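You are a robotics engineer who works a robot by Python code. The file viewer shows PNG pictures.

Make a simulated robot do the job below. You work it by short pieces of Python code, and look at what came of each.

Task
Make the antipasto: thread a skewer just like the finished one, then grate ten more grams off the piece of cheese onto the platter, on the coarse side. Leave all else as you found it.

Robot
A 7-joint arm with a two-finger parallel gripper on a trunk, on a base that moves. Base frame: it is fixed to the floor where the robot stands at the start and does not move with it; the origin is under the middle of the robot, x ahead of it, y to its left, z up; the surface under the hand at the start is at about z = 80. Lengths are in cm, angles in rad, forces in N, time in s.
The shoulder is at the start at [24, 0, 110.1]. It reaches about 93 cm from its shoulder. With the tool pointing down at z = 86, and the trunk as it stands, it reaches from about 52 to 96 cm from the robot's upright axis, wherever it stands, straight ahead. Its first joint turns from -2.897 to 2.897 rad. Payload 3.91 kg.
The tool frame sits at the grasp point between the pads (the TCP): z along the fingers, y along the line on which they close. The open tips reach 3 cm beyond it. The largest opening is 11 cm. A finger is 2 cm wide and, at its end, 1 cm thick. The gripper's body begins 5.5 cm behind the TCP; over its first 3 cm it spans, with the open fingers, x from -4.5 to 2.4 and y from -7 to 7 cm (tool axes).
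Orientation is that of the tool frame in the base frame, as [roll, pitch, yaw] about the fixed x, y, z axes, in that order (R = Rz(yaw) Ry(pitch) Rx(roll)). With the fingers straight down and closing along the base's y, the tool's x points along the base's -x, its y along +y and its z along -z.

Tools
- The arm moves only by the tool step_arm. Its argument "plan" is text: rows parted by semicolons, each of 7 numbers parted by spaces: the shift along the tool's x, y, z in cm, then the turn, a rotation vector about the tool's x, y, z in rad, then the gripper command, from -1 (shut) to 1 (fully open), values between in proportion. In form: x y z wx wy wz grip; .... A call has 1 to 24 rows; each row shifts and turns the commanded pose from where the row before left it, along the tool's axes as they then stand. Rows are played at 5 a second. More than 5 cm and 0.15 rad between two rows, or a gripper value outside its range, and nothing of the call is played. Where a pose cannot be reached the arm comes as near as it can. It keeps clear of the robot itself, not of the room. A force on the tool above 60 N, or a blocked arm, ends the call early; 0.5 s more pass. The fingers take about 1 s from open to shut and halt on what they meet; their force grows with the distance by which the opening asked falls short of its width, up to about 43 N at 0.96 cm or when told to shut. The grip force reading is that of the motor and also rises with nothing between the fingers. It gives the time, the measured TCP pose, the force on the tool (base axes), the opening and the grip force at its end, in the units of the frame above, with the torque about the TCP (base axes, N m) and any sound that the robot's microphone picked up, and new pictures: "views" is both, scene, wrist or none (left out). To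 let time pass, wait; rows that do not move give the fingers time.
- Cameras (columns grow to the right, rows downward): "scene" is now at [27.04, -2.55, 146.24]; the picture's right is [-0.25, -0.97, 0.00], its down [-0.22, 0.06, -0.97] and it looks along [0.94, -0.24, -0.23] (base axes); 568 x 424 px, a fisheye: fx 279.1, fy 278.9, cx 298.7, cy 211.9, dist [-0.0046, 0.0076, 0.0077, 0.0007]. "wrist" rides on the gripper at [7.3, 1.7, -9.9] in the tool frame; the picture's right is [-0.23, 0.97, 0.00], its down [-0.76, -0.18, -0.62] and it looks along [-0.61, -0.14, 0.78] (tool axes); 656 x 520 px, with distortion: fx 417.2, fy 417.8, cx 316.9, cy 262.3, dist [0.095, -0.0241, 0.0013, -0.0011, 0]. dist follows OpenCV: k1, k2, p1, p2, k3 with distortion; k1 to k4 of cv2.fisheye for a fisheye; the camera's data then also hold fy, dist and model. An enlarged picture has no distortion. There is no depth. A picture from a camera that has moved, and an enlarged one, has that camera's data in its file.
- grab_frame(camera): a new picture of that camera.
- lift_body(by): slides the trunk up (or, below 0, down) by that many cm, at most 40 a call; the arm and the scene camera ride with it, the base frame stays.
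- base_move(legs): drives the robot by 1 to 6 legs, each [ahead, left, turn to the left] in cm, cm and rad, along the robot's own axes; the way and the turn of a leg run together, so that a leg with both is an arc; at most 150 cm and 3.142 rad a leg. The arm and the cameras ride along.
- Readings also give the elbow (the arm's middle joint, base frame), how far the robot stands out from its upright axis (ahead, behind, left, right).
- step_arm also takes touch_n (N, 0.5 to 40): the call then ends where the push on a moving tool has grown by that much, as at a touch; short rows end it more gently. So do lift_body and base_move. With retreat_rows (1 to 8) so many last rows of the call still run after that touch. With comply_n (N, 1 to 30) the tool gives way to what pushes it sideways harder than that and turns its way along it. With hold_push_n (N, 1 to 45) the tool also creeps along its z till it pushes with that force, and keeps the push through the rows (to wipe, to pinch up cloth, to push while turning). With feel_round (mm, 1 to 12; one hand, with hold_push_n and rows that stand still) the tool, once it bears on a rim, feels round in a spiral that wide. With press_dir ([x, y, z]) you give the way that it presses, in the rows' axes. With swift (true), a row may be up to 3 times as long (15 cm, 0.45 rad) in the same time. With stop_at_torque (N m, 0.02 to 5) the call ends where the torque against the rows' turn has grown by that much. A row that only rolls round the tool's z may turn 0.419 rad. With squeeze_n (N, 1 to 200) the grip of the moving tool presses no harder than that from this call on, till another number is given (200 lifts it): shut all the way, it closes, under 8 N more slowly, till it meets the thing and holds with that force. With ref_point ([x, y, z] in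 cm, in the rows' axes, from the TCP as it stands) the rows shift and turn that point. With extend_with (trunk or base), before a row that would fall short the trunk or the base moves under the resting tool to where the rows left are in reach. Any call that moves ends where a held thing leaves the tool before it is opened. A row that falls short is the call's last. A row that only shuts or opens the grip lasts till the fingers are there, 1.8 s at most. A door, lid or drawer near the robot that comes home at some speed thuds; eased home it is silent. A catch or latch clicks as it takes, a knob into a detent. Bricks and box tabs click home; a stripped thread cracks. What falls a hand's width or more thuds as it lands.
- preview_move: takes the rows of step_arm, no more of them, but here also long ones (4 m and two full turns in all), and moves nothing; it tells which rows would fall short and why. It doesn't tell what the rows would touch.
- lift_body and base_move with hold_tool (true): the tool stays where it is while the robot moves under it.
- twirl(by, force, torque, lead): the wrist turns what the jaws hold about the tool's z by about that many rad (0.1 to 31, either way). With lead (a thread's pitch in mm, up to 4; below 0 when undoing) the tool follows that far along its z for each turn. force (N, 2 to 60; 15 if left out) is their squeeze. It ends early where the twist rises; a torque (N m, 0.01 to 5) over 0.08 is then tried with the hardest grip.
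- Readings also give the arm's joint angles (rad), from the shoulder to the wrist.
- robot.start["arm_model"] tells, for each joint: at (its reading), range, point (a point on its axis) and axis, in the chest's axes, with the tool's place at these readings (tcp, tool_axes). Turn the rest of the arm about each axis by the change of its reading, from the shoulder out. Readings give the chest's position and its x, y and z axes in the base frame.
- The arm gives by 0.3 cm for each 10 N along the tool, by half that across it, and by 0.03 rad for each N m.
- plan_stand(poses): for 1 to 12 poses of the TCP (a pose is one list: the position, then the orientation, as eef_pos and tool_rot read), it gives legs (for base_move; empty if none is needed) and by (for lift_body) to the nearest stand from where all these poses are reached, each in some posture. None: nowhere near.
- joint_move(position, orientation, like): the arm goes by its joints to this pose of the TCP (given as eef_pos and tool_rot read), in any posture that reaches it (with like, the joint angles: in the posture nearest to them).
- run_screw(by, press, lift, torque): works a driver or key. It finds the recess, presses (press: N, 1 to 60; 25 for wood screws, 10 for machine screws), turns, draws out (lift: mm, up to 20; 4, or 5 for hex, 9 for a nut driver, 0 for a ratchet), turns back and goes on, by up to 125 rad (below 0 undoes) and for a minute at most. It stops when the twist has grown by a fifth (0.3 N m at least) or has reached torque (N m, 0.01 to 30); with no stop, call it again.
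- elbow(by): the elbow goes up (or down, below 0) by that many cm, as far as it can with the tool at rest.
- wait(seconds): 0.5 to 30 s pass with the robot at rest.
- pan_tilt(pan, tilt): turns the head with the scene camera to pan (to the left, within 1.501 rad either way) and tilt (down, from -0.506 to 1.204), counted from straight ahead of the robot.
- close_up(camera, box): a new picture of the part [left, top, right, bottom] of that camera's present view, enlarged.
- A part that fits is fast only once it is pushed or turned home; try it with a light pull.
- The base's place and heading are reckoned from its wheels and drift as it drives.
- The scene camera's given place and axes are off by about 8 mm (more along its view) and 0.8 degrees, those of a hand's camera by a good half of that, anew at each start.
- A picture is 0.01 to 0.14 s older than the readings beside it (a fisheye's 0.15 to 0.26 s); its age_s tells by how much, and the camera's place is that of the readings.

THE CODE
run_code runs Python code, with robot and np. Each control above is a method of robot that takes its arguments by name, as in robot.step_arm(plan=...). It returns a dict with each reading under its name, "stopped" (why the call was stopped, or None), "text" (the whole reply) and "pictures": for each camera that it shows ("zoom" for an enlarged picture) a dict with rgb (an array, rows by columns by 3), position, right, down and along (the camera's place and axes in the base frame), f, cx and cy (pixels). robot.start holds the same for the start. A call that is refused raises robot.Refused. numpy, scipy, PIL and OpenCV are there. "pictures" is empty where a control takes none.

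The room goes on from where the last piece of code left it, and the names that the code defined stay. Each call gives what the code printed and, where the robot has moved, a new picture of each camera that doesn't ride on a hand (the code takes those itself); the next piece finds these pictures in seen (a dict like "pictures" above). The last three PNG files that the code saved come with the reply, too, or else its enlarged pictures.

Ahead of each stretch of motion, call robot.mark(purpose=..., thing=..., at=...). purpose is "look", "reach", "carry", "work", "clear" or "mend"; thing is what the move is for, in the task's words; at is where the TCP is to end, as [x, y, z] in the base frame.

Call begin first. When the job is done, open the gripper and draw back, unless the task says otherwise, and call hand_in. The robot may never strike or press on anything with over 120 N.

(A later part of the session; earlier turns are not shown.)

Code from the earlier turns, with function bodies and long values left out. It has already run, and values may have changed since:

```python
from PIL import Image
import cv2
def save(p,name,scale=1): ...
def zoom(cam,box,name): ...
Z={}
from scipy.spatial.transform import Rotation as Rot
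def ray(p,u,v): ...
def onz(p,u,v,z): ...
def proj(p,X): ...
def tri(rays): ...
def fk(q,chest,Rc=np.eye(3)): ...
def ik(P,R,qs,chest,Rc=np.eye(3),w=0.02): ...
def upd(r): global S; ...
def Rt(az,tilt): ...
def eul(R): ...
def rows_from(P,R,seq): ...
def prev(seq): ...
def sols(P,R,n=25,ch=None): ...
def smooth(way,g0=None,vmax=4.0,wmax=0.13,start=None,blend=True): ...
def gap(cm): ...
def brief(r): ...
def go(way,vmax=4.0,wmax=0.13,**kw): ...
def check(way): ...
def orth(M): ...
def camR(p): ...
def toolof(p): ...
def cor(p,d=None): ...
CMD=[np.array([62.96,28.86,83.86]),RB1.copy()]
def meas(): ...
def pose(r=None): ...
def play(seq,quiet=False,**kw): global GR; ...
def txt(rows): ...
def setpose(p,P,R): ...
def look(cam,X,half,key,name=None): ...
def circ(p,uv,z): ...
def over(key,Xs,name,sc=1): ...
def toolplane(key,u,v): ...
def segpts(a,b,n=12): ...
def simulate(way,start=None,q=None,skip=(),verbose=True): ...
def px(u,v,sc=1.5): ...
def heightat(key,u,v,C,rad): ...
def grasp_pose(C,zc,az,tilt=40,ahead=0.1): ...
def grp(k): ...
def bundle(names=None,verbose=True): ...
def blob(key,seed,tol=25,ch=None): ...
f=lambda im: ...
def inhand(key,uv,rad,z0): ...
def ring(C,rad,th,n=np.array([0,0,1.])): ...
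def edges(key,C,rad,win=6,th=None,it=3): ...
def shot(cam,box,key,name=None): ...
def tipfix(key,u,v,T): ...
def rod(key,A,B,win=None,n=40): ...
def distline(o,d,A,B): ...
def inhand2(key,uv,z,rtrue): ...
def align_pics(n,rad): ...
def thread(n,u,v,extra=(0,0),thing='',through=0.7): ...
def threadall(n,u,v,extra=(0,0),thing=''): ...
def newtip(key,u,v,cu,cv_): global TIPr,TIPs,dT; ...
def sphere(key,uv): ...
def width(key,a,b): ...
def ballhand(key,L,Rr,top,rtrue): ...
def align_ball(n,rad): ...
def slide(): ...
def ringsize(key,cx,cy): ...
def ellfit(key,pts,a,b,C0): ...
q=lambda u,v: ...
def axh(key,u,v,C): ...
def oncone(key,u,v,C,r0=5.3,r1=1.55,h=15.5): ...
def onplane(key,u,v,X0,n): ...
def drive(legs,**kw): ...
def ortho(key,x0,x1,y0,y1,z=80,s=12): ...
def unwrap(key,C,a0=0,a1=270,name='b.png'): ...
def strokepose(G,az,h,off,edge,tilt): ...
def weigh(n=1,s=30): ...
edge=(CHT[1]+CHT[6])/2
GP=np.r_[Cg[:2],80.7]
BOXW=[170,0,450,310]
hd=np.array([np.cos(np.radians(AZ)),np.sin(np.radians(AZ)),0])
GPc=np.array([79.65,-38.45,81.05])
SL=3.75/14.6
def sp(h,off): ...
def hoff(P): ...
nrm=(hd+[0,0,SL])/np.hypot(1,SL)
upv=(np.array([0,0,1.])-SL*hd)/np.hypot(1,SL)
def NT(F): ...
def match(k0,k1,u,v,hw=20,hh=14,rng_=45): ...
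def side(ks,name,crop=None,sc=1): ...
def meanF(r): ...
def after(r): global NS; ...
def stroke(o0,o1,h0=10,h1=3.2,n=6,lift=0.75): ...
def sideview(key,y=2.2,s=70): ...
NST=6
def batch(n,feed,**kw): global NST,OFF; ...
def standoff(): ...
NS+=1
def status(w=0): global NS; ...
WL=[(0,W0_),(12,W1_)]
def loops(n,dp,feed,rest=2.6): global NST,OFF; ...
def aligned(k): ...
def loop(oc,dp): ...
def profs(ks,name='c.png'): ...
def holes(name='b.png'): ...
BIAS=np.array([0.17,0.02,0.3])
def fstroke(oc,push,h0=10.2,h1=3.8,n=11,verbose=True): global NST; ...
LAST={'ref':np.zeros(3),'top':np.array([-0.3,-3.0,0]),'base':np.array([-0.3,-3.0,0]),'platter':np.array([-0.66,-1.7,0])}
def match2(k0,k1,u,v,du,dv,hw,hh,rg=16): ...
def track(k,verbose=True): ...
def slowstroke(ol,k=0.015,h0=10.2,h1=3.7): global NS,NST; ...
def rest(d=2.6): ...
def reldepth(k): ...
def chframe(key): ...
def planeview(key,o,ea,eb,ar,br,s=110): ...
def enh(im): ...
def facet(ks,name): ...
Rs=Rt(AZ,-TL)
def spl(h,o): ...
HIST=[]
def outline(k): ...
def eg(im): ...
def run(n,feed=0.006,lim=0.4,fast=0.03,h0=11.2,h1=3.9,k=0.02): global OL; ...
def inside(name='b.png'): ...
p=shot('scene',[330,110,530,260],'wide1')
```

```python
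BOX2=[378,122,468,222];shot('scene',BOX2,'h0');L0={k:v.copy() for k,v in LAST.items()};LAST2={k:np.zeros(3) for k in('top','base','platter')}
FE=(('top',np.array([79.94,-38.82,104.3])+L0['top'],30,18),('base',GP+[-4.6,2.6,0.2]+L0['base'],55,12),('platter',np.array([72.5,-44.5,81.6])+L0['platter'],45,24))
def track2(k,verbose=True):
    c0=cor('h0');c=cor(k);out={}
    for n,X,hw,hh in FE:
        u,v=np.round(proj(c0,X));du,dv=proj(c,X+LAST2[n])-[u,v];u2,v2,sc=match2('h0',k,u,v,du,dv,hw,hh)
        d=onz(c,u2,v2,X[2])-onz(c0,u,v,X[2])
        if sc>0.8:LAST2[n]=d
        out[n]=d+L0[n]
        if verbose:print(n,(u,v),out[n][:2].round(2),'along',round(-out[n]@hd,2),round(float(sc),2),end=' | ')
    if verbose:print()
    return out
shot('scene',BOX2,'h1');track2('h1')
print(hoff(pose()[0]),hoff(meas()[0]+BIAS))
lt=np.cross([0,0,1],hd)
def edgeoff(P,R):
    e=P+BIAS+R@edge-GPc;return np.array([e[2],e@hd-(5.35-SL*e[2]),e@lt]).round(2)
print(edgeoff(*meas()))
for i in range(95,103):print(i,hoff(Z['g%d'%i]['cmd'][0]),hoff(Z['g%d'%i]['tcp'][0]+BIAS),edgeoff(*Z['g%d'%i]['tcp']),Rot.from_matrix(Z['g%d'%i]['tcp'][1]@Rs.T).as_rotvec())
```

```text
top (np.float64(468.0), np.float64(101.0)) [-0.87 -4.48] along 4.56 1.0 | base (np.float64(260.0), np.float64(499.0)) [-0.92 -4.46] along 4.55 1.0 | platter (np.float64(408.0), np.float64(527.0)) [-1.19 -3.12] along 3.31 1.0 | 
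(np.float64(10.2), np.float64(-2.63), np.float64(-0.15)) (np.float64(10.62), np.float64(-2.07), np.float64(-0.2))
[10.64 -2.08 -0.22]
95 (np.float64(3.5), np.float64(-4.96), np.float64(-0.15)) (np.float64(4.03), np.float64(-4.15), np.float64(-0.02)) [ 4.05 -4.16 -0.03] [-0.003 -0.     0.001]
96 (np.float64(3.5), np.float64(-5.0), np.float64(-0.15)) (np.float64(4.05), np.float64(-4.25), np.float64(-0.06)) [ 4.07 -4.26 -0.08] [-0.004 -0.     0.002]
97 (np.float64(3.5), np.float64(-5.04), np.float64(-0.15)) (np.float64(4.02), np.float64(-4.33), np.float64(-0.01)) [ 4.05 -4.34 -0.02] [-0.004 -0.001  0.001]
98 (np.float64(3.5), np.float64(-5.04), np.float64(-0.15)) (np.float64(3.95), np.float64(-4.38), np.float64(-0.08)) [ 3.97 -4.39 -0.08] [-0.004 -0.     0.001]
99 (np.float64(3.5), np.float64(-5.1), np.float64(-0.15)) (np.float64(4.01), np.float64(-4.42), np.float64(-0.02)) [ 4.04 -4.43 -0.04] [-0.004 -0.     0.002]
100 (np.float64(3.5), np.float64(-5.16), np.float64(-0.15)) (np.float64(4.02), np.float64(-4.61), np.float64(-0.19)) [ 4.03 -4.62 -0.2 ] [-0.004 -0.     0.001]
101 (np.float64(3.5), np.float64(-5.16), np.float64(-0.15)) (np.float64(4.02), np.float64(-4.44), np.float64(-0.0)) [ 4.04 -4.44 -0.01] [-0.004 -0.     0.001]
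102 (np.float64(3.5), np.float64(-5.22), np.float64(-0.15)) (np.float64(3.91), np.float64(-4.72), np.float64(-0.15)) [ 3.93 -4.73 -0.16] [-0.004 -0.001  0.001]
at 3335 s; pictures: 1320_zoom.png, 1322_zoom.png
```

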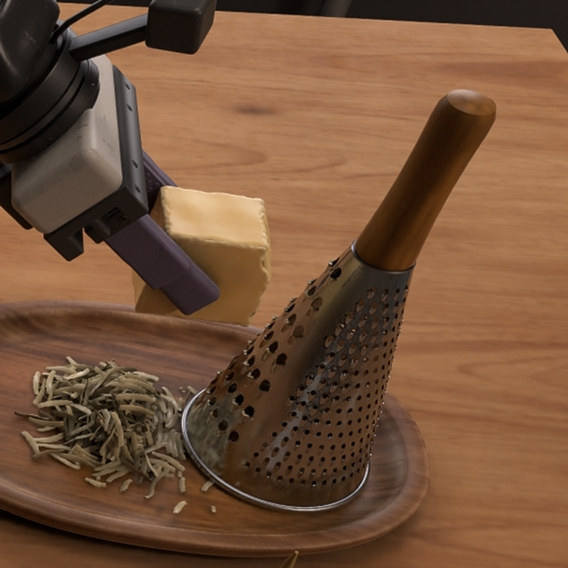

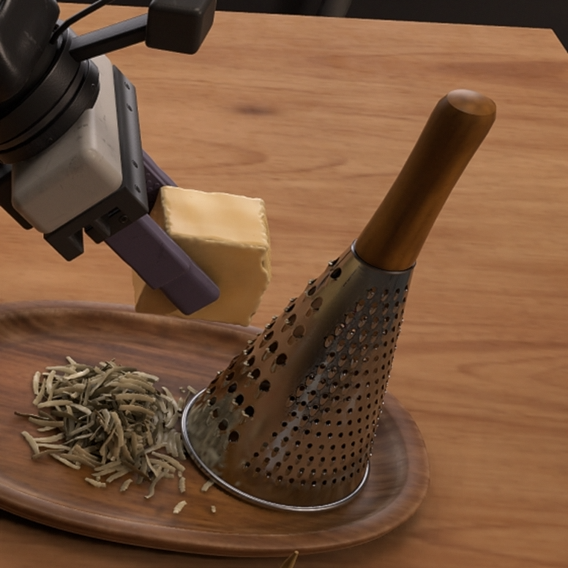

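```python
CMD[0]=meas()[0]+BIAS;OL=-4.66;LAT=-0.2
def S(h,d): return (sp(h,OL+d)+LAT*lt,Rs,-1)
def meanf(r):
    l=[x for x in r['text'].split('\n') if x.startswith('mean')];return eval(l[0].split(':')[1]) if l else r['contact_force']
robot.mark(purpose='work',thing='piece of cheese on the coarse side of the grater',at=list(map(float,sp(3.6,OL))))
segs=[[(11.5,1.6),(12.6,0.8),(13.0,0.35),(13.0,0.1),(12.8,-0.1),(12.4,-0.22),(12.0,-0.25)],[(11.3,-.22),(10.7,-.19),(10.2,-.16)],[(9.6,-.13),(9,-.1),(8.5,-.08)],[(7.9,-.07),(7.3,-.06),(6.8,-.06)],[(6.2,-.06),(5.6,-.06),(5.2,-.06)],[(4.6,-.07),(4.0,-.08),(3.6,-.08)]]
for sg in segs:
    r=play([S(*x) for x in sg+[sg[-1]]*6],quiet=True);NS+=1;shot('scene',BOX2,'g%d'%NS);t=track2('g%d'%NS,False)
    print(sg[-1],round(OL+sg[-1][1],2),edgeoff(*Z['g%d'%NS]['tcp']),'NT',np.array(NT(meanf(r))),np.array(NT(r['contact_force'])),{n:round(float(-x@hd),2) for n,x in t.items()},r['stopped'])
    if r['stopped']:break
NST+=1
```

```text
(12.0, -0.25) -4.91 [12.17 -4.81 -0.09] NT [0.62 0.07] [0.05 0.5 ] {'top': 4.64, 'base': 4.58, 'platter': 3.31} None
Traceback (most recent call last):
  File "code119", line 8, in <module>
    r=play([S(*x) for x in sg+[sg[-1]]*6],quiet=True);NS+=1;shot('scene',BOX2,'g%d'%NS);t=track2('g%d'%NS,False)
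            ~^^^^
TypeError: 'dict' object is not callable
at 3339 s; pictures: scene, 1329_zoom.png
```

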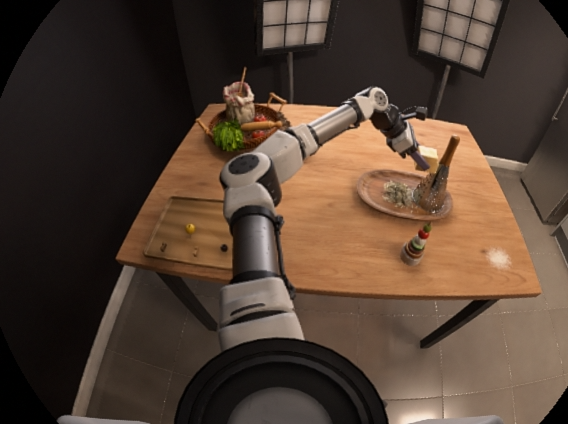

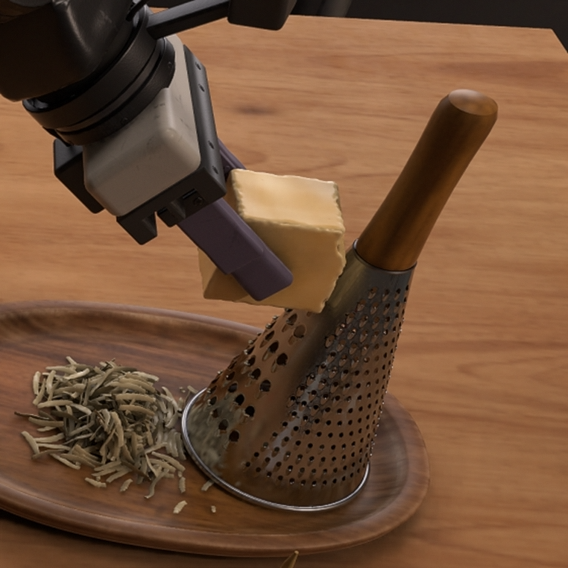

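```python
def SROW(h,d): return (sp(h,OL+d)+LAT*lt,Rs,-1)
for sg in segs[1:]:
    r=play([SROW(*x) for x in sg+[sg[-1]]*6],quiet=True);NS+=1;shot('scene',BOX2,'g%d'%NS);t=track2('g%d'%NS,False)
    print(sg[-1],round(OL+sg[-1][1],2),edgeoff(*Z['g%d'%NS]['tcp']),'NT',np.array(NT(meanf(r))),np.array(NT(r['contact_force'])),{n:round(float(-x@hd),2) for n,x in t.items()},r['stopped'])
    if r['stopped']:break
NST+=1
```

```text
(10.2, -0.16) -4.82 [10.25 -4.79 -0.1 ] NT [ 0.31 -0.08] [0.7  0.44] {'top': 4.64, 'base': 4.6, 'platter': 3.32} None
(8.5, -0.08) -4.74 [ 8.64 -4.69 -0.08] NT [ 0.81 -0.  ] [-0.22  0.26] {'top': 4.61, 'base': 4.57, 'platter': 3.32} None
(6.8, -0.06) -4.72 [ 6.98 -4.7  -0.02] NT [-0.02  0.02] [0.59 0.26] {'top': 4.56, 'base': 4.56, 'platter': 3.31} None
(5.2, -0.06) -4.72 [ 5.3  -4.72 -0.06] NT [1.06 0.13] [1.1  0.44] {'top': 4.59, 'base': 4.59, 'platter': 3.32} None
(3.6, -0.08) -4.74 [ 3.7  -4.68 -0.12] NT [1.27 0.24] [ 2.28 -0.17] {'top': 4.67, 'base': 4.55, 'platter': 3.32} None
at 3357 s; pictures: scene, 1342_zoom.png, 1346_zoom.png, 1350_zoom.png
```

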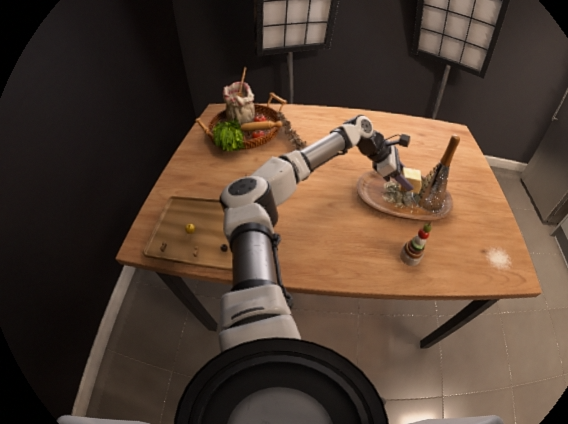

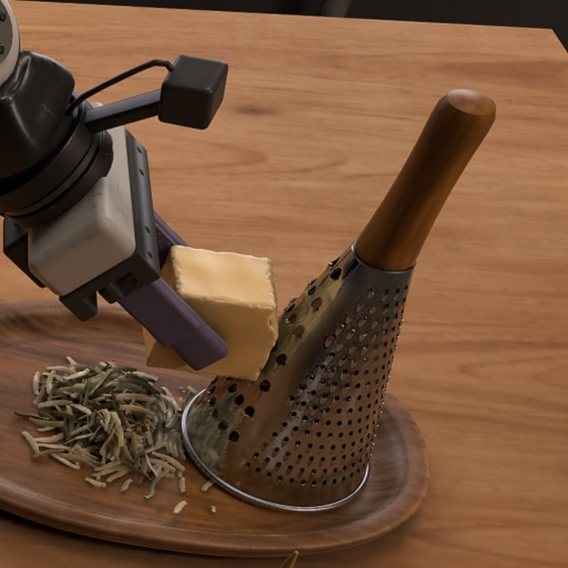

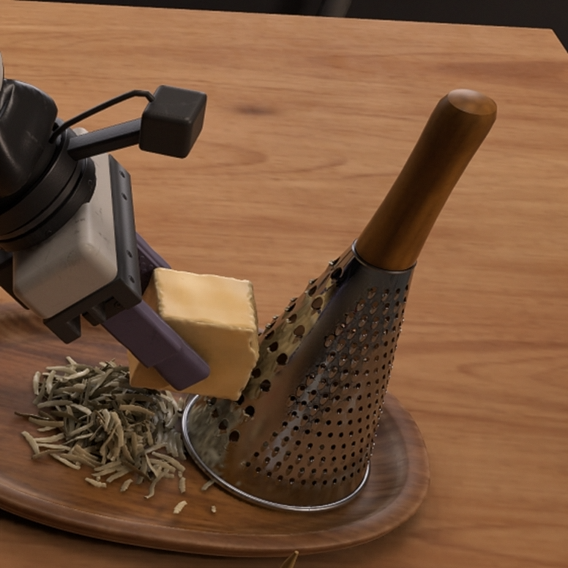

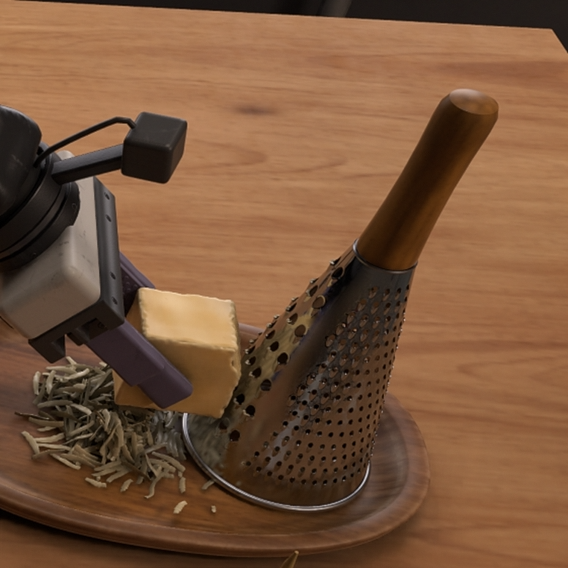

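```python
def diag(ds):
    global NS,NST
    H=[12.0,10.2,8.5,6.8,5.2,3.6];f=lambda h:float(np.interp(-h,[-x for x in H],ds))
    segs=[[(3.7,0.45),(4.9,0.95),(7.5,1.05),(10.3,1.0),(12.4,0.7),(13.0,0.3),(13.0,0.0),(12.8,ds[0]*.5),(12.4,ds[0]*.9),(12.0,ds[0])]]+[[(h,f(h)) for h in hs] for hs in([11.3,10.7,10.2],[9.6,9,8.5],[7.9,7.3,6.8],[6.2,5.6,5.2],[4.6,4.0,3.6])]
    for sg in segs:
        r=play([SROW(*x) for x in sg+[sg[-1]]*5],quiet=True);NS+=1;shot('scene',BOX2,'g%d'%NS);t=track2('g%d'%NS,False)
        print(sg[-1],round(OL+sg[-1][1],2),edgeoff(*Z['g%d'%NS]['tcp']),'NT',np.array(NT(meanf(r))),{n:round(float(-x@hd),2) for n,x in t.items()},r['stopped'])
        if r['stopped']:break
    NST+=1
diag([-0.5,-0.42,-0.32,-0.25,-0.18,-0.16])
```

```text
(12.0, -0.5) -5.16 [12.13 -5.11 -0.09] NT [1.29 0.42] {'top': 5.33, 'base': 4.79, 'platter': 3.34} None
(10.2, -0.42) -5.08 [10.35 -4.8  -0.07] NT [2.   0.62] {'top': 5.07, 'base': 4.66, 'platter': 3.34} None
(8.5, -0.32) -4.98 [ 8.65 -4.88 -0.08] NT [2.91 0.46] {'top': 5.04, 'base': 4.65, 'platter': 3.37} None
(6.8, -0.25) -4.91 [ 6.9  -4.96 -0.04] NT [2.2 0.6] {'top': 4.8, 'base': 4.78, 'platter': 3.4} None
(5.2, -0.18) -4.84 [ 5.32 -4.74 -0.03] NT [0.87 0.19] {'top': 4.65, 'base': 4.63, 'platter': 3.39} None
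(3.6, -0.16) -4.82 [ 3.72 -4.74 -0.05] NT [0.87 0.35] {'top': 4.59, 'base': 4.64, 'platter': 3.4} None
at 3377 s; pictures: scene, 1367_zoom.png, 1371_zoom.png, 1375_zoom.png
```

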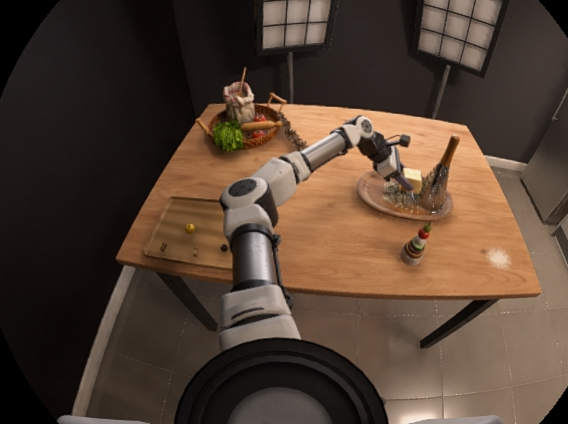

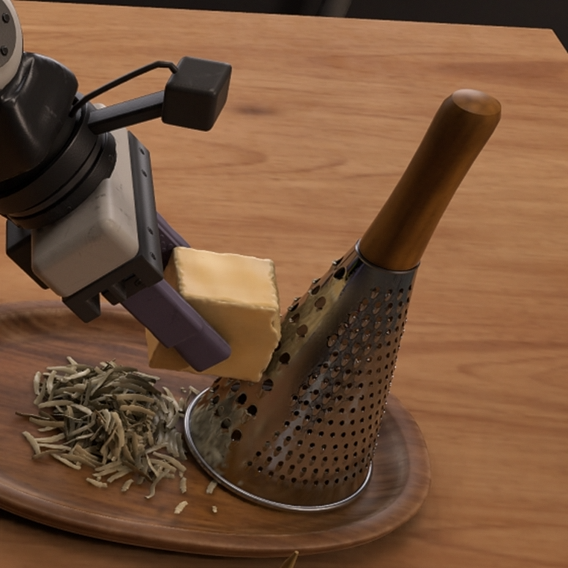

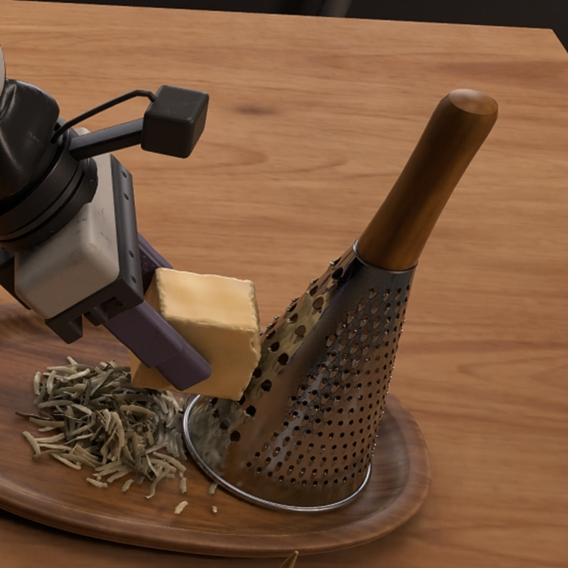

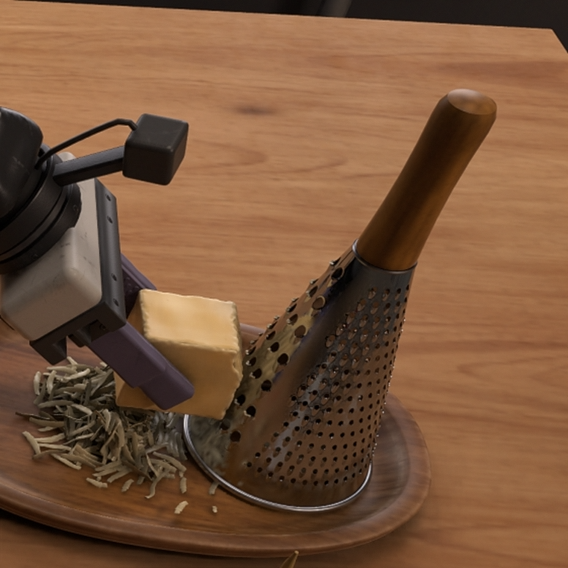

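```python
DS=[-0.45,-0.35,-0.28,-0.25,-0.25,-0.26]
def stroke2():
    global NS,NST
    H=[12.0,10.2,8.5,6.8,5.2,3.6];f=lambda h:float(np.interp(-h,[-x for x in H],DS))
    h,o,l=hoff(pose()[0])
    up=[(3.9,0.5),(6.5,1.0),(10.0,1.0),(12.4,0.6)] if h<6 else [(11.5,1.5),(12.6,0.7)]
    sg=up+[(13.0,0.2),(13.0,-0.1),(12.7,DS[0]*.75)]+[(h,f(h)) for h in np.linspace(12.2,3.9,16)]+[(3.6,DS[-1])]
    r=play([SROW(*x) for x in sg],quiet=True);NS+=1;NST+=1;shot('scene',BOX2,'g%d'%NS);t=track2('g%d'%NS,False)
    print(NST,round(OL+DS[-1],2),edgeoff(*Z['g%d'%NS]['tcp']),'NT',np.array(NT(r['contact_force'])),{n:round(float(-x@hd),2) for n,x in t.items()},r['stopped'],[l for l in r['text'].split('\n') if 'sound' in l or 'heard' in l]);return r,t
def run2(n,feed,lim):
    global OL
    p0=-(LAST2['platter']+L0['platter'])@hd;pp=p0
    for i in range(n):
        r,t=stroke2();p=-t['platter']@hd;HIST.append((NST,OL,NT(r['contact_force'])[0],p,-t['top']@hd))
        OL-=max(feed,0.5*(p-pp)+0.015);pp=p
        if p>p0+lim or r['stopped'] or np.linalg.norm(t['top']-t['base'])>1.0:break
OL-=0.03
run2(7,0.055,0.6)
```

```text
113 -4.95 [ 3.57 -5.07 -0.  ] NT [1.58 0.73] {'top': 4.79, 'base': 4.96, 'platter': 3.44} None []
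114 -5.0 [ 3.75 -5.06 -0.13] NT [1.88 0.34] {'top': 4.73, 'base': 4.91, 'platter': 3.47} None []
115 -5.06 [ 3.84 -5.08  0.03] NT [0.58 0.47] {'top': 4.83, 'base': 5.0, 'platter': 3.54} None []
116 -5.11 [ 3.64 -5.21 -0.02] NT [0.1  0.49] {'top': 4.97, 'base': 5.18, 'platter': 3.61} None []
117 -5.17 [ 3.67 -5.31  0.  ] NT [1.19 1.24] {'top': 4.91, 'base': 5.19, 'platter': 3.64} None []
118 -5.22 [ 3.68 -5.32 -0.  ] NT [ 0.4  -0.83] {'top': 5.08, 'base': 5.24, 'platter': 3.75} None []
119 -5.3 [ 3.61 -5.49  0.01] NT [1.05 0.35] {'top': 5.14, 'base': 5.37, 'platter': 3.77} None []
at 3426 s; pictures: scene, 1396_zoom.png, 1400_zoom.png, 1404_zoom.png
```

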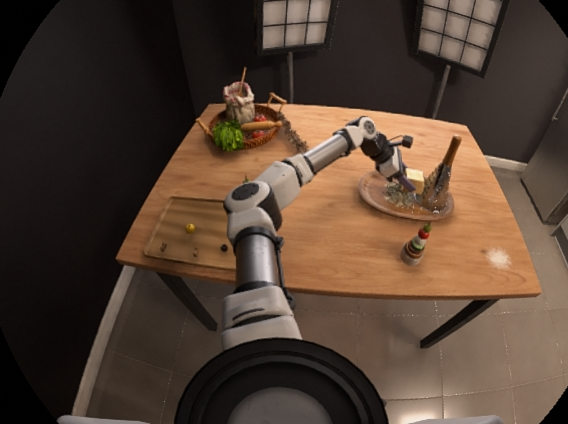

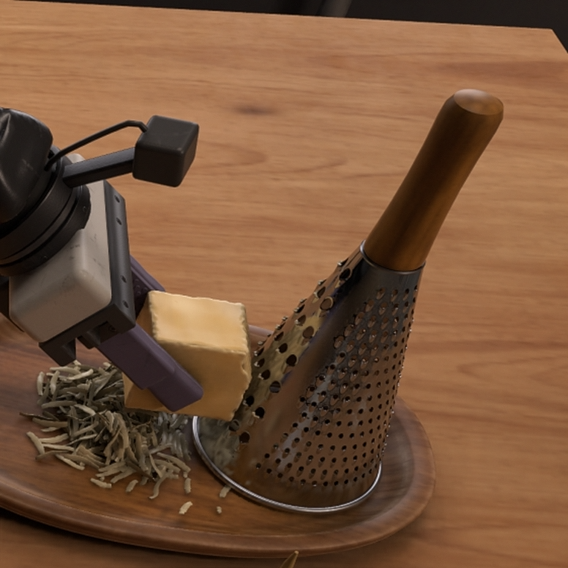

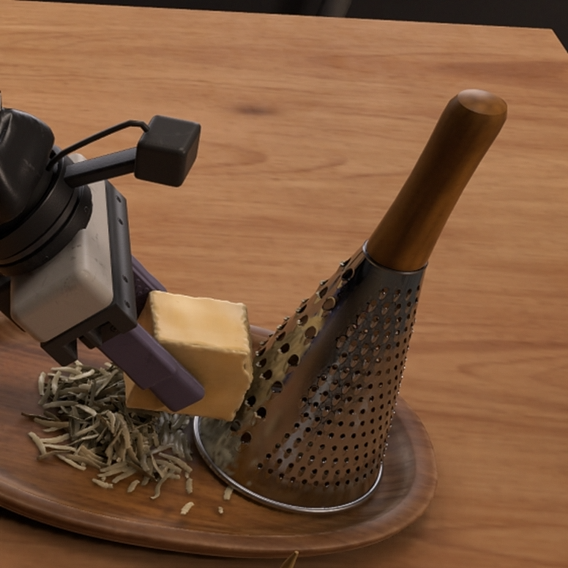

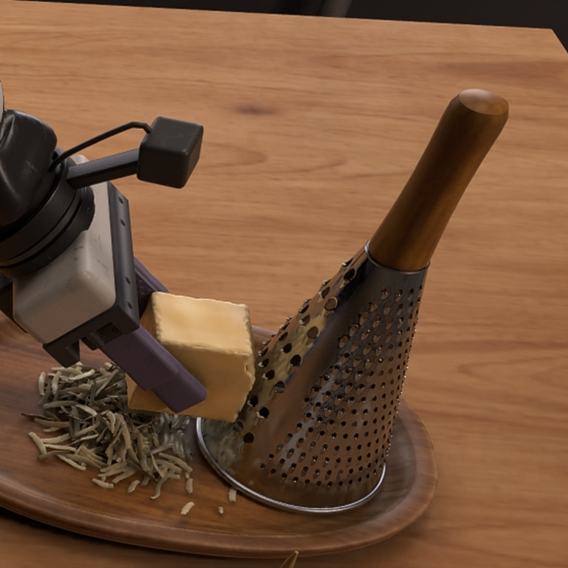

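```python
DS=[-0.47,-0.37,-0.29,-0.25,-0.23,-0.22]
def stroke2(h1=4.2):
    global NS,NST
    H=[12.0,10.2,8.5,6.8,5.2,3.6];f=lambda h:float(np.interp(-h,[-x for x in H],DS))
    h,o,l=hoff(pose()[0])
    up=[(h+0.3,0.5),(6.9,1.0),(10.0,1.0),(12.4,0.6)] if h<6 else [(11.5,1.5),(12.6,0.7)]
    sg=up+[(13.0,0.2),(13.0,-0.1),(12.7,DS[0]*.75)]+[(h,f(h)) for h in np.linspace(12.2,h1+0.3,16)]+[(h1,f(h1))]
    r=play([SROW(*x) for x in sg],quiet=True);NS+=1;NST+=1;shot('scene',BOX2,'g%d'%NS);t=track2('g%d'%NS,False)
    print(NST,round(OL+DS[-1],2),edgeoff(*Z['g%d'%NS]['tcp']),'NT',np.array(NT(r['contact_force'])),{n:round(float(-x@hd),2) for n,x in t.items()},r['stopped'],[l for l in r['text'].split('\n') if 'sound' in l or 'heard' in l]);return r,t
run2(10,0.045,0.7)
rest();NS+=1;shot('scene',BOX2,'g%d'%NS);track2('g%d'%NS);shot('wrist',BOXW,'v%d'%NS);save(Z['v%d'%NS],'b.png',1.2);save(Z['g%d'%NS],'a.png',1.5)
```

```text
120 -5.31 [ 4.19 -5.56 -0.14] NT [0.9  0.49] {'top': 5.2, 'base': 5.43, 'platter': 3.84} None []
121 -5.36 [ 4.23 -5.56  0.06] NT [0.48 0.19] {'top': 5.17, 'base': 5.47, 'platter': 3.89} None []
122 -5.41 [ 4.14 -5.64 -0.13] NT [2.75 0.74] {'top': 5.27, 'base': 5.58, 'platter': 3.84} None []
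123 -5.45 [ 4.23 -5.73 -0.18] NT [ 1.75 -0.35] {'top': 5.28, 'base': 5.55, 'platter': 3.96} None []
124 -5.53 [ 4.06 -5.71  0.02] NT [ 0.04 -0.53] {'top': 5.4, 'base': 5.59, 'platter': 4.11} None []
125 -5.62 [ 4.25 -5.92 -0.14] NT [0.23 0.25] {'top': 5.56, 'base': 5.76, 'platter': 4.23} None []
126 -5.69 [ 4.11 -6.02 -0.08] NT [ 0.74 -0.29] {'top': 5.62, 'base': 5.85, 'platter': 4.28} None []
127 -5.74 [ 4.12 -6.03 -0.11] NT [0.59 0.98] {'top': 5.62, 'base': 5.9, 'platter': 4.31} None []
128 -5.78 [ 4.19 -6.1  -0.07] NT [0.72 1.16] {'top': 5.64, 'base': 5.89, 'platter': 4.36} None []
129 -5.83 [ 4.09 -6.08 -0.04] NT [-0.12 -0.18] {'top': 5.85, 'base': 6.0, 'platter': 4.52} None []
top (np.float64(468.0), np.float64(101.0)) [-1.06 -5.74] along 5.83 0.99 | base (np.float64(260.0), np.float64(499.0)) [-1.27 -5.81] along 5.95 0.94 | platter (np.float64(408.0), np.float64(527.0)) [-1.51 -4.3 ] along 4.53 0.97 |
at 3497 s; pictures: scene, b.png, a.png
```

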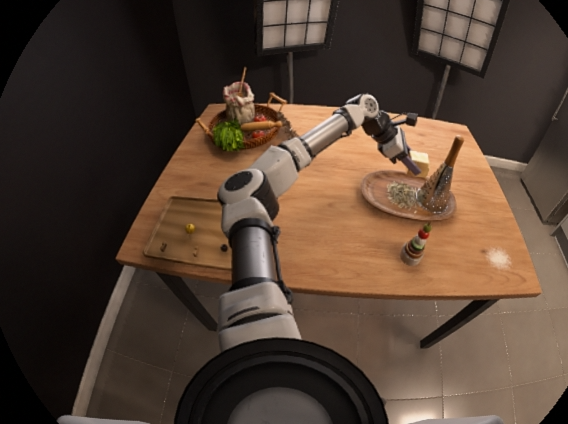

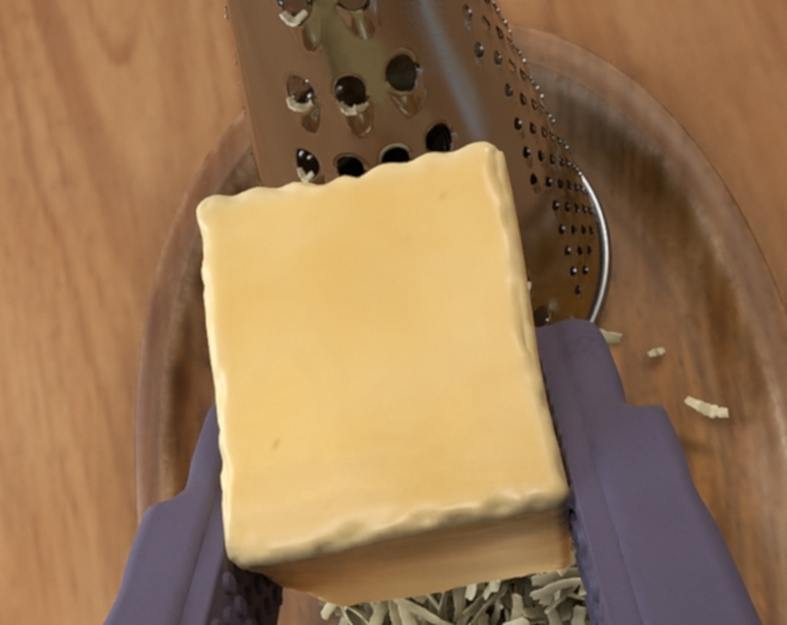

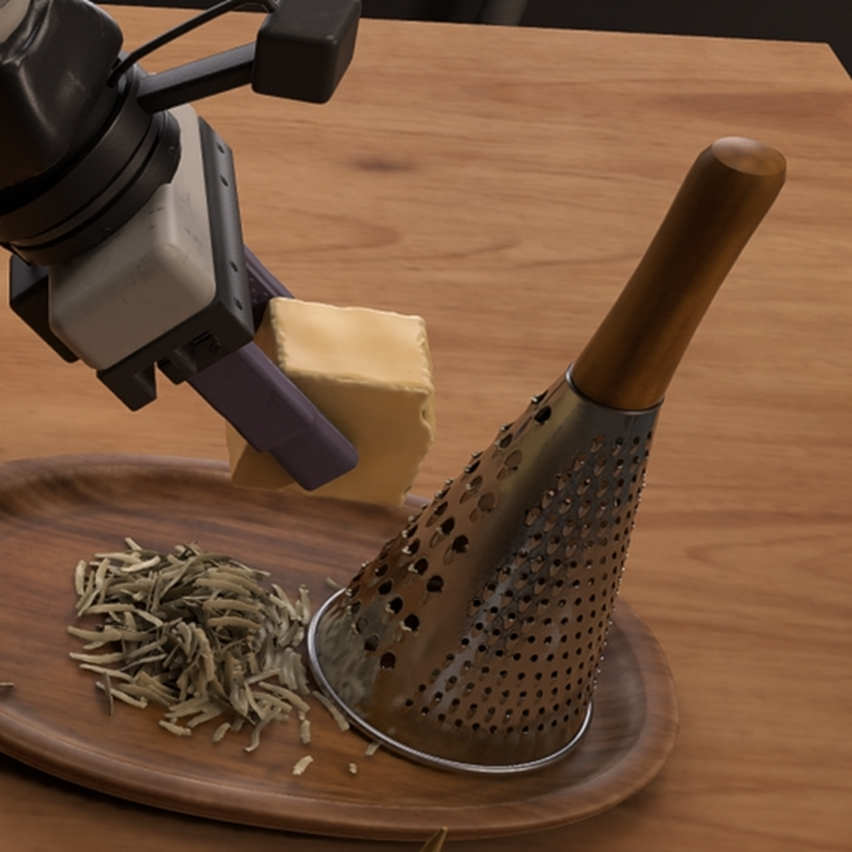

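```python
WL.append((NST,weigh(18,30)))
```

```text
['mean force: [-0.01, -0.07, -1.45]']
[[-0.01 -0.02  0.01  0.   -0.03 -0.05  0.01  0.01 -0.06 -0.02  0.08  0.04  0.   -0.02  0.05  0.03  0.01 -0.01]
 [-0.07 -0.01  0.07 -0.03  0.01  0.02  0.03  0.   -0.02  0.04 -0.02  0.02 -0.02  0.06 -0.01  0.02  0.01  0.01]
 [-1.45 -1.45 -1.41 -1.43 -1.51 -1.46 -1.49 -1.47 -1.43 -1.46 -1.48 -1.5  -1.45 -1.45 -1.47 -1.49 -1.42 -1.44]] [ 0.001  0.006 -1.459]
at 4037 s; pictures: scene
```

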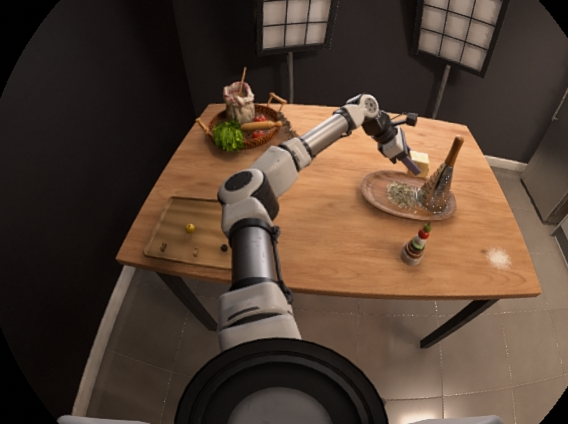

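```python
ks=[k for k in Z if k[0]=='v' and k[1:].isdigit()];print(ks);print([k for k in Z if k[0]=='s' and k[-1]=='z'],[k for k in Z if k[0]=='c' and k[1:].isdigit()])
for n,o in WL: print(n,len(o),o.mean(0).round(3),o[:,2])
sel=[ks[0],ks[len(ks)//3],ks[2*len(ks)//3],ks[-1]]
Image.fromarray(np.vstack([np.hstack([Z[k]['rgb'] for k in sel[:2]]),np.hstack([Z[k]['rgb'] for k in sel[2:]])])).save('a.png');print(sel)
```

```text
['v0', 'v1', 'v2', 'v3', 'v4', 'v5', 'v6', 'v7', 'v9', 'v10', 'v11', 'v25', 'v26', 'v37', 'v50', 'v75', 'v76', 'v103', 'v133']
['s1z', 's4z', 's6z', 's47z', 's9z', 's50z', 's75z', 's103z'] ['c0', 'c2', 'c6', 'c7', 'c8', 'c9', 'c10', 'c25', 'c26', 'c37', 'c50', 'c75', 'c76', 'c103']
0 6 [-0.003  0.018 -1.51 ] [-1.48 -1.52 -1.53 -1.5  -1.5  -1.53]
12 4 [ 0.017 -0.008 -1.488] [-1.51 -1.47 -1.5  -1.47]
16 6 [-0.002 -0.005 -1.497] [-1.44 -1.56 -1.49 -1.52 -1.5  -1.47]
38 6 [ 0.     0.007 -1.47 ] [-1.43 -1.5  -1.44 -1.54 -1.46 -1.45]
38 12 [-0.021  0.013 -1.488] [-1.5  -1.48 -1.47 -1.52 -1.52 -1.48 -1.46 -1.5  -1.54 -1.45 -1.48 -1.46]
60 16 [ 0.002 -0.001 -1.459] [-1.48 -1.49 -1.41 -1.44 -1.45 -1.41 -1.45 -1.47 -1.48 -1.5  -1.5  -1.46 -1.45 -1.47 -1.46 -1.42]
84 16 [ 0.008 -0.012 -1.454] [-1.45 -1.46 -1.48 -1.49 -1.46 -1.44 -1.39 -1.41 -1.49 -1.42 -1.43 -1.45 -1.5  -1.51 -1.46 -1.43]
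110 16 [ 0.015 -0.008 -1.452] [-1.45 -1.48 -1.44 -1.42 -1.45 -1.42 -1.5  -1.45 -1.45 -1.47 -1.47 -1.47 -1.4  -1.48 -1.45 -1.43]
129 18 [ 0.001  0.006 -1.459] [-1.45 -1.45 -1.41 -1.43 -1.51 -1.46 -1.49 -1.47 -1.43 -1.46 -1.48 -1.5  -1.45 -1.45 -1.47 -1.49 -1.42 -1.44]
['v0', 'v6', 'v26', 'v133']
at 4037 s; pictures: a.png
```

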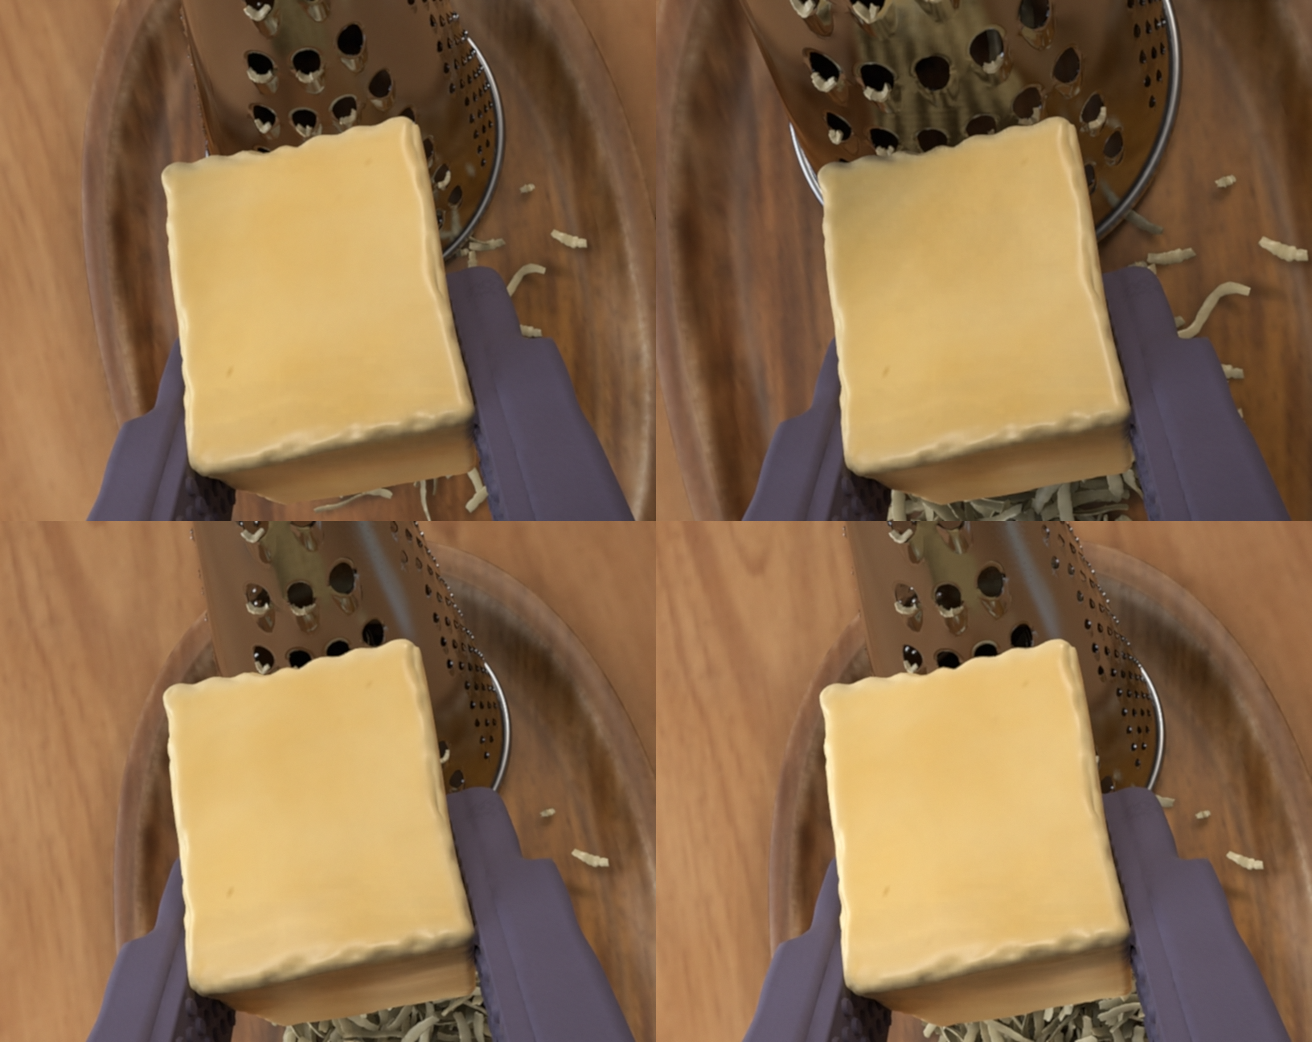

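```python
Pm,Rm=meas();look('scene',Pm+Rm@edge,24,'c%d'%NS)
profs(['c0','c26','c50','c75','c103','c%d'%NS]);inside('b.png');holes('a.png')
```

```text
at 4037 s; pictures: c.png, b.png, a.png
```

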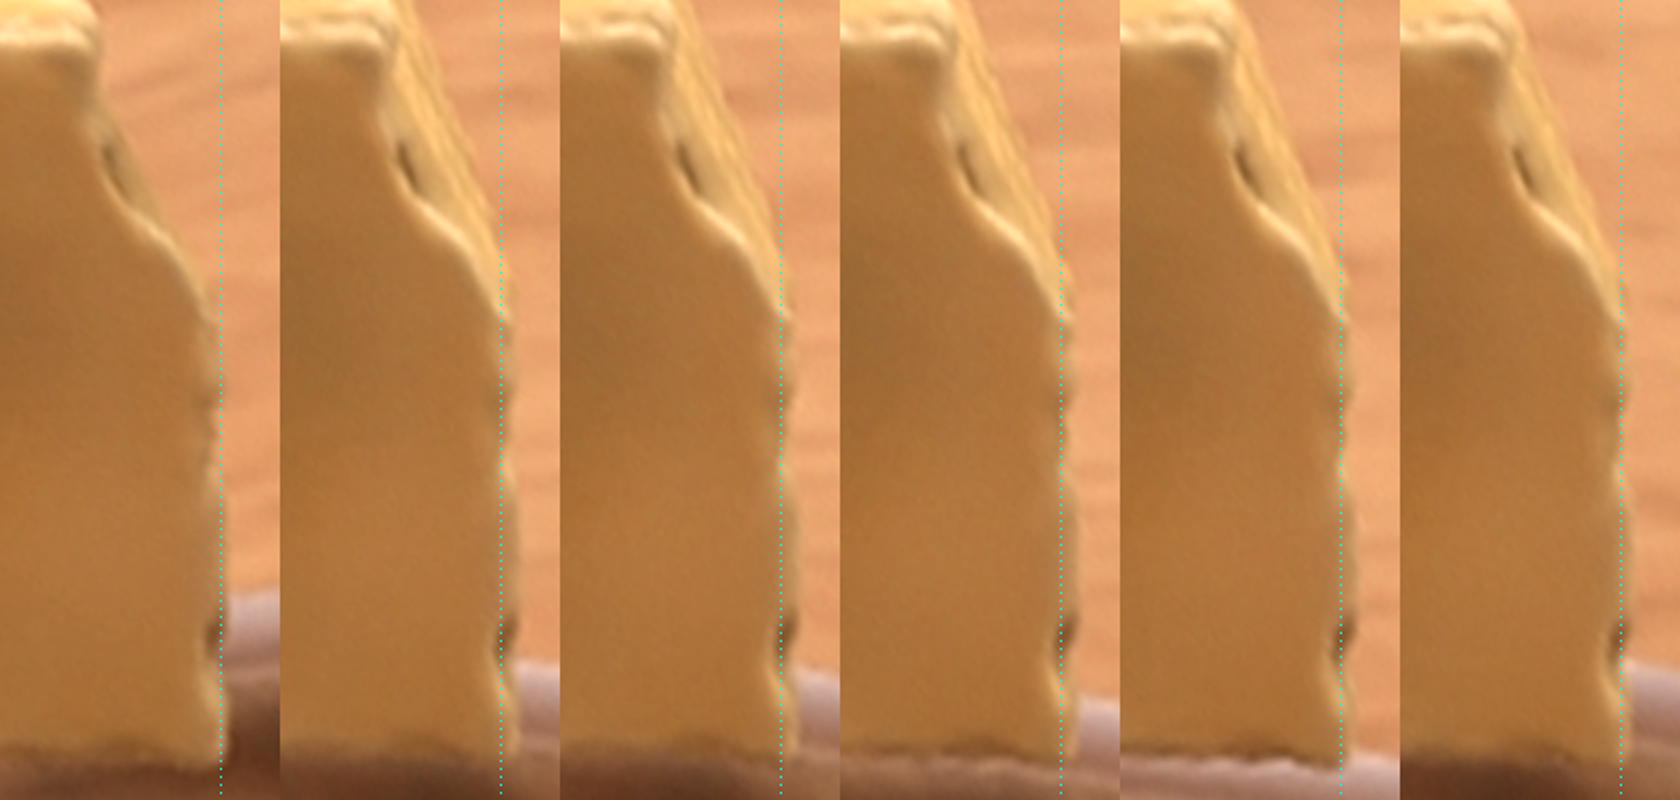

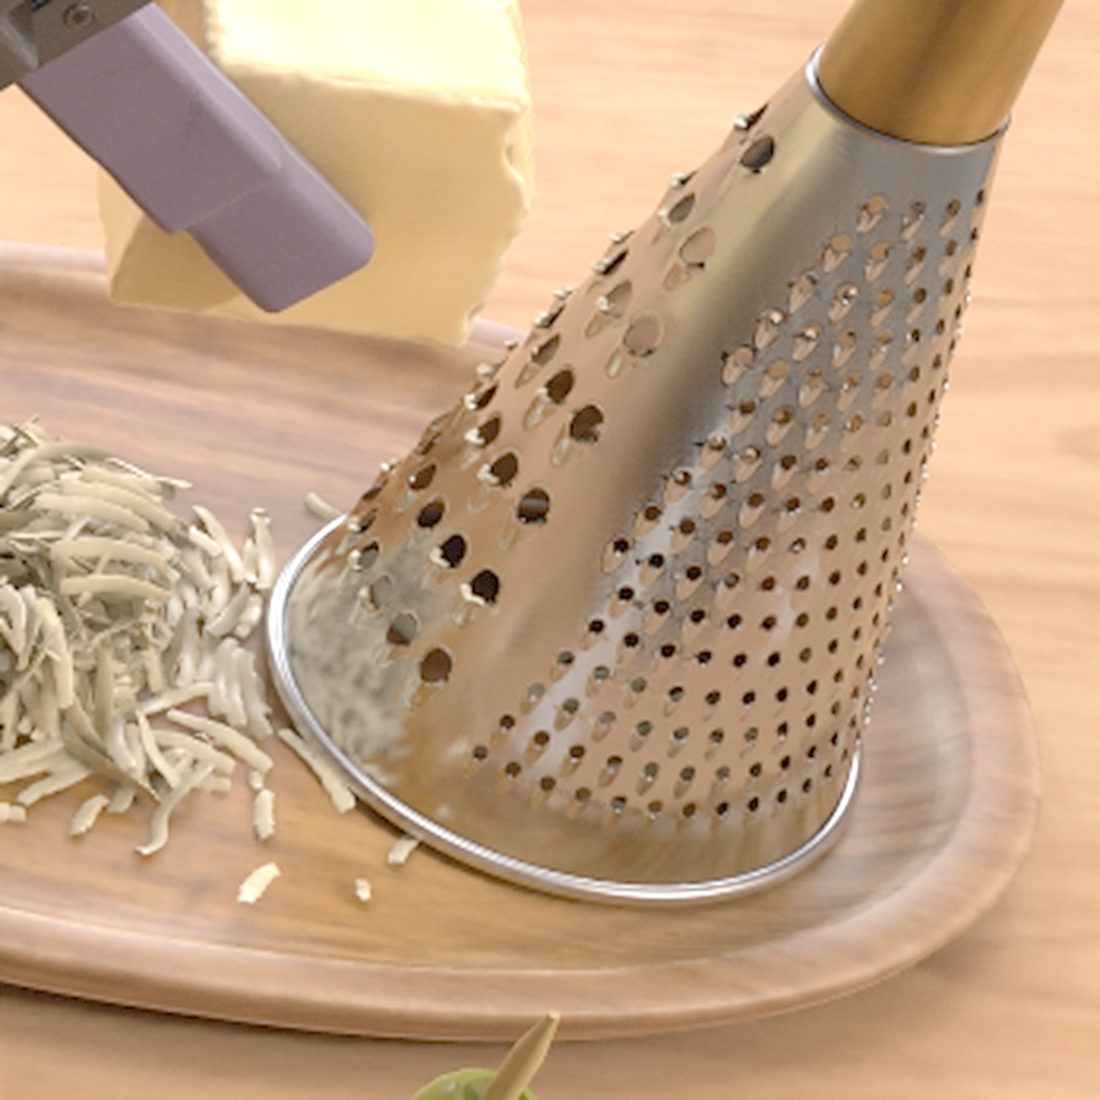

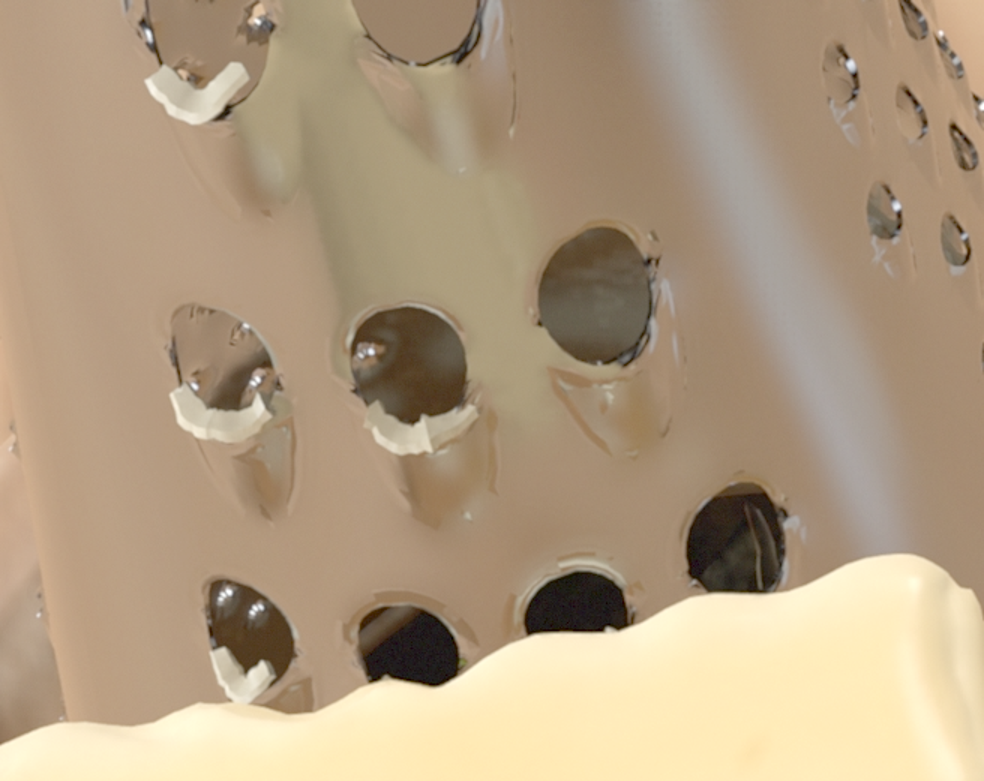

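```python
def reg(k,ref='s133z'):
    g=lambda k:cv2.cvtColor(Z[k]['rgb'].astype(np.uint8),cv2.COLOR_RGB2GRAY).astype(np.float32)
    A=g(ref);B=g(k);hp=lambda x:x-cv2.GaussianBlur(x,(0,0),5)
    T=hp(A)[300:440,260:420];m=cv2.matchTemplate(hp(B),T,cv2.TM_CCOEFF_NORMED);j,i=np.unravel_index(m.argmax(),m.shape)
    print(k,i-260,j-300,m.max().round(2));return cv2.warpAffine(Z[k]['rgb'].astype(np.uint8),np.float32([[1,0,260-i],[0,1,300-j]]),(568,568))
ims=[reg(k)[230:480,120:460] for k in ['s1z','s9z','s50z','s75z','s103z','s133z']]
def enh(im):
    im=im.astype(np.float32);im=im/np.median(im[200:,:60].reshape(-1,3),0)*[95,62,45];return (255*np.clip(im/110.,0,1)**0.6).astype(np.uint8)
ims=[cv2.resize(enh(i),None,fx=2.2,fy=2.2,interpolation=cv2.INTER_CUBIC) for i in ims]
Image.fromarray(np.vstack([np.hstack(ims[i:i+2]) for i in(0,2,4)])).save('a.png')
```

```text
s1z -101 -296 0.09
s9z -55 5 0.49
s50z -57 -13 0.64
s75z -63 -10 0.77
s103z -42 -6 0.9
s133z 0 0 1.0
at 4037 s; pictures: a.png
```

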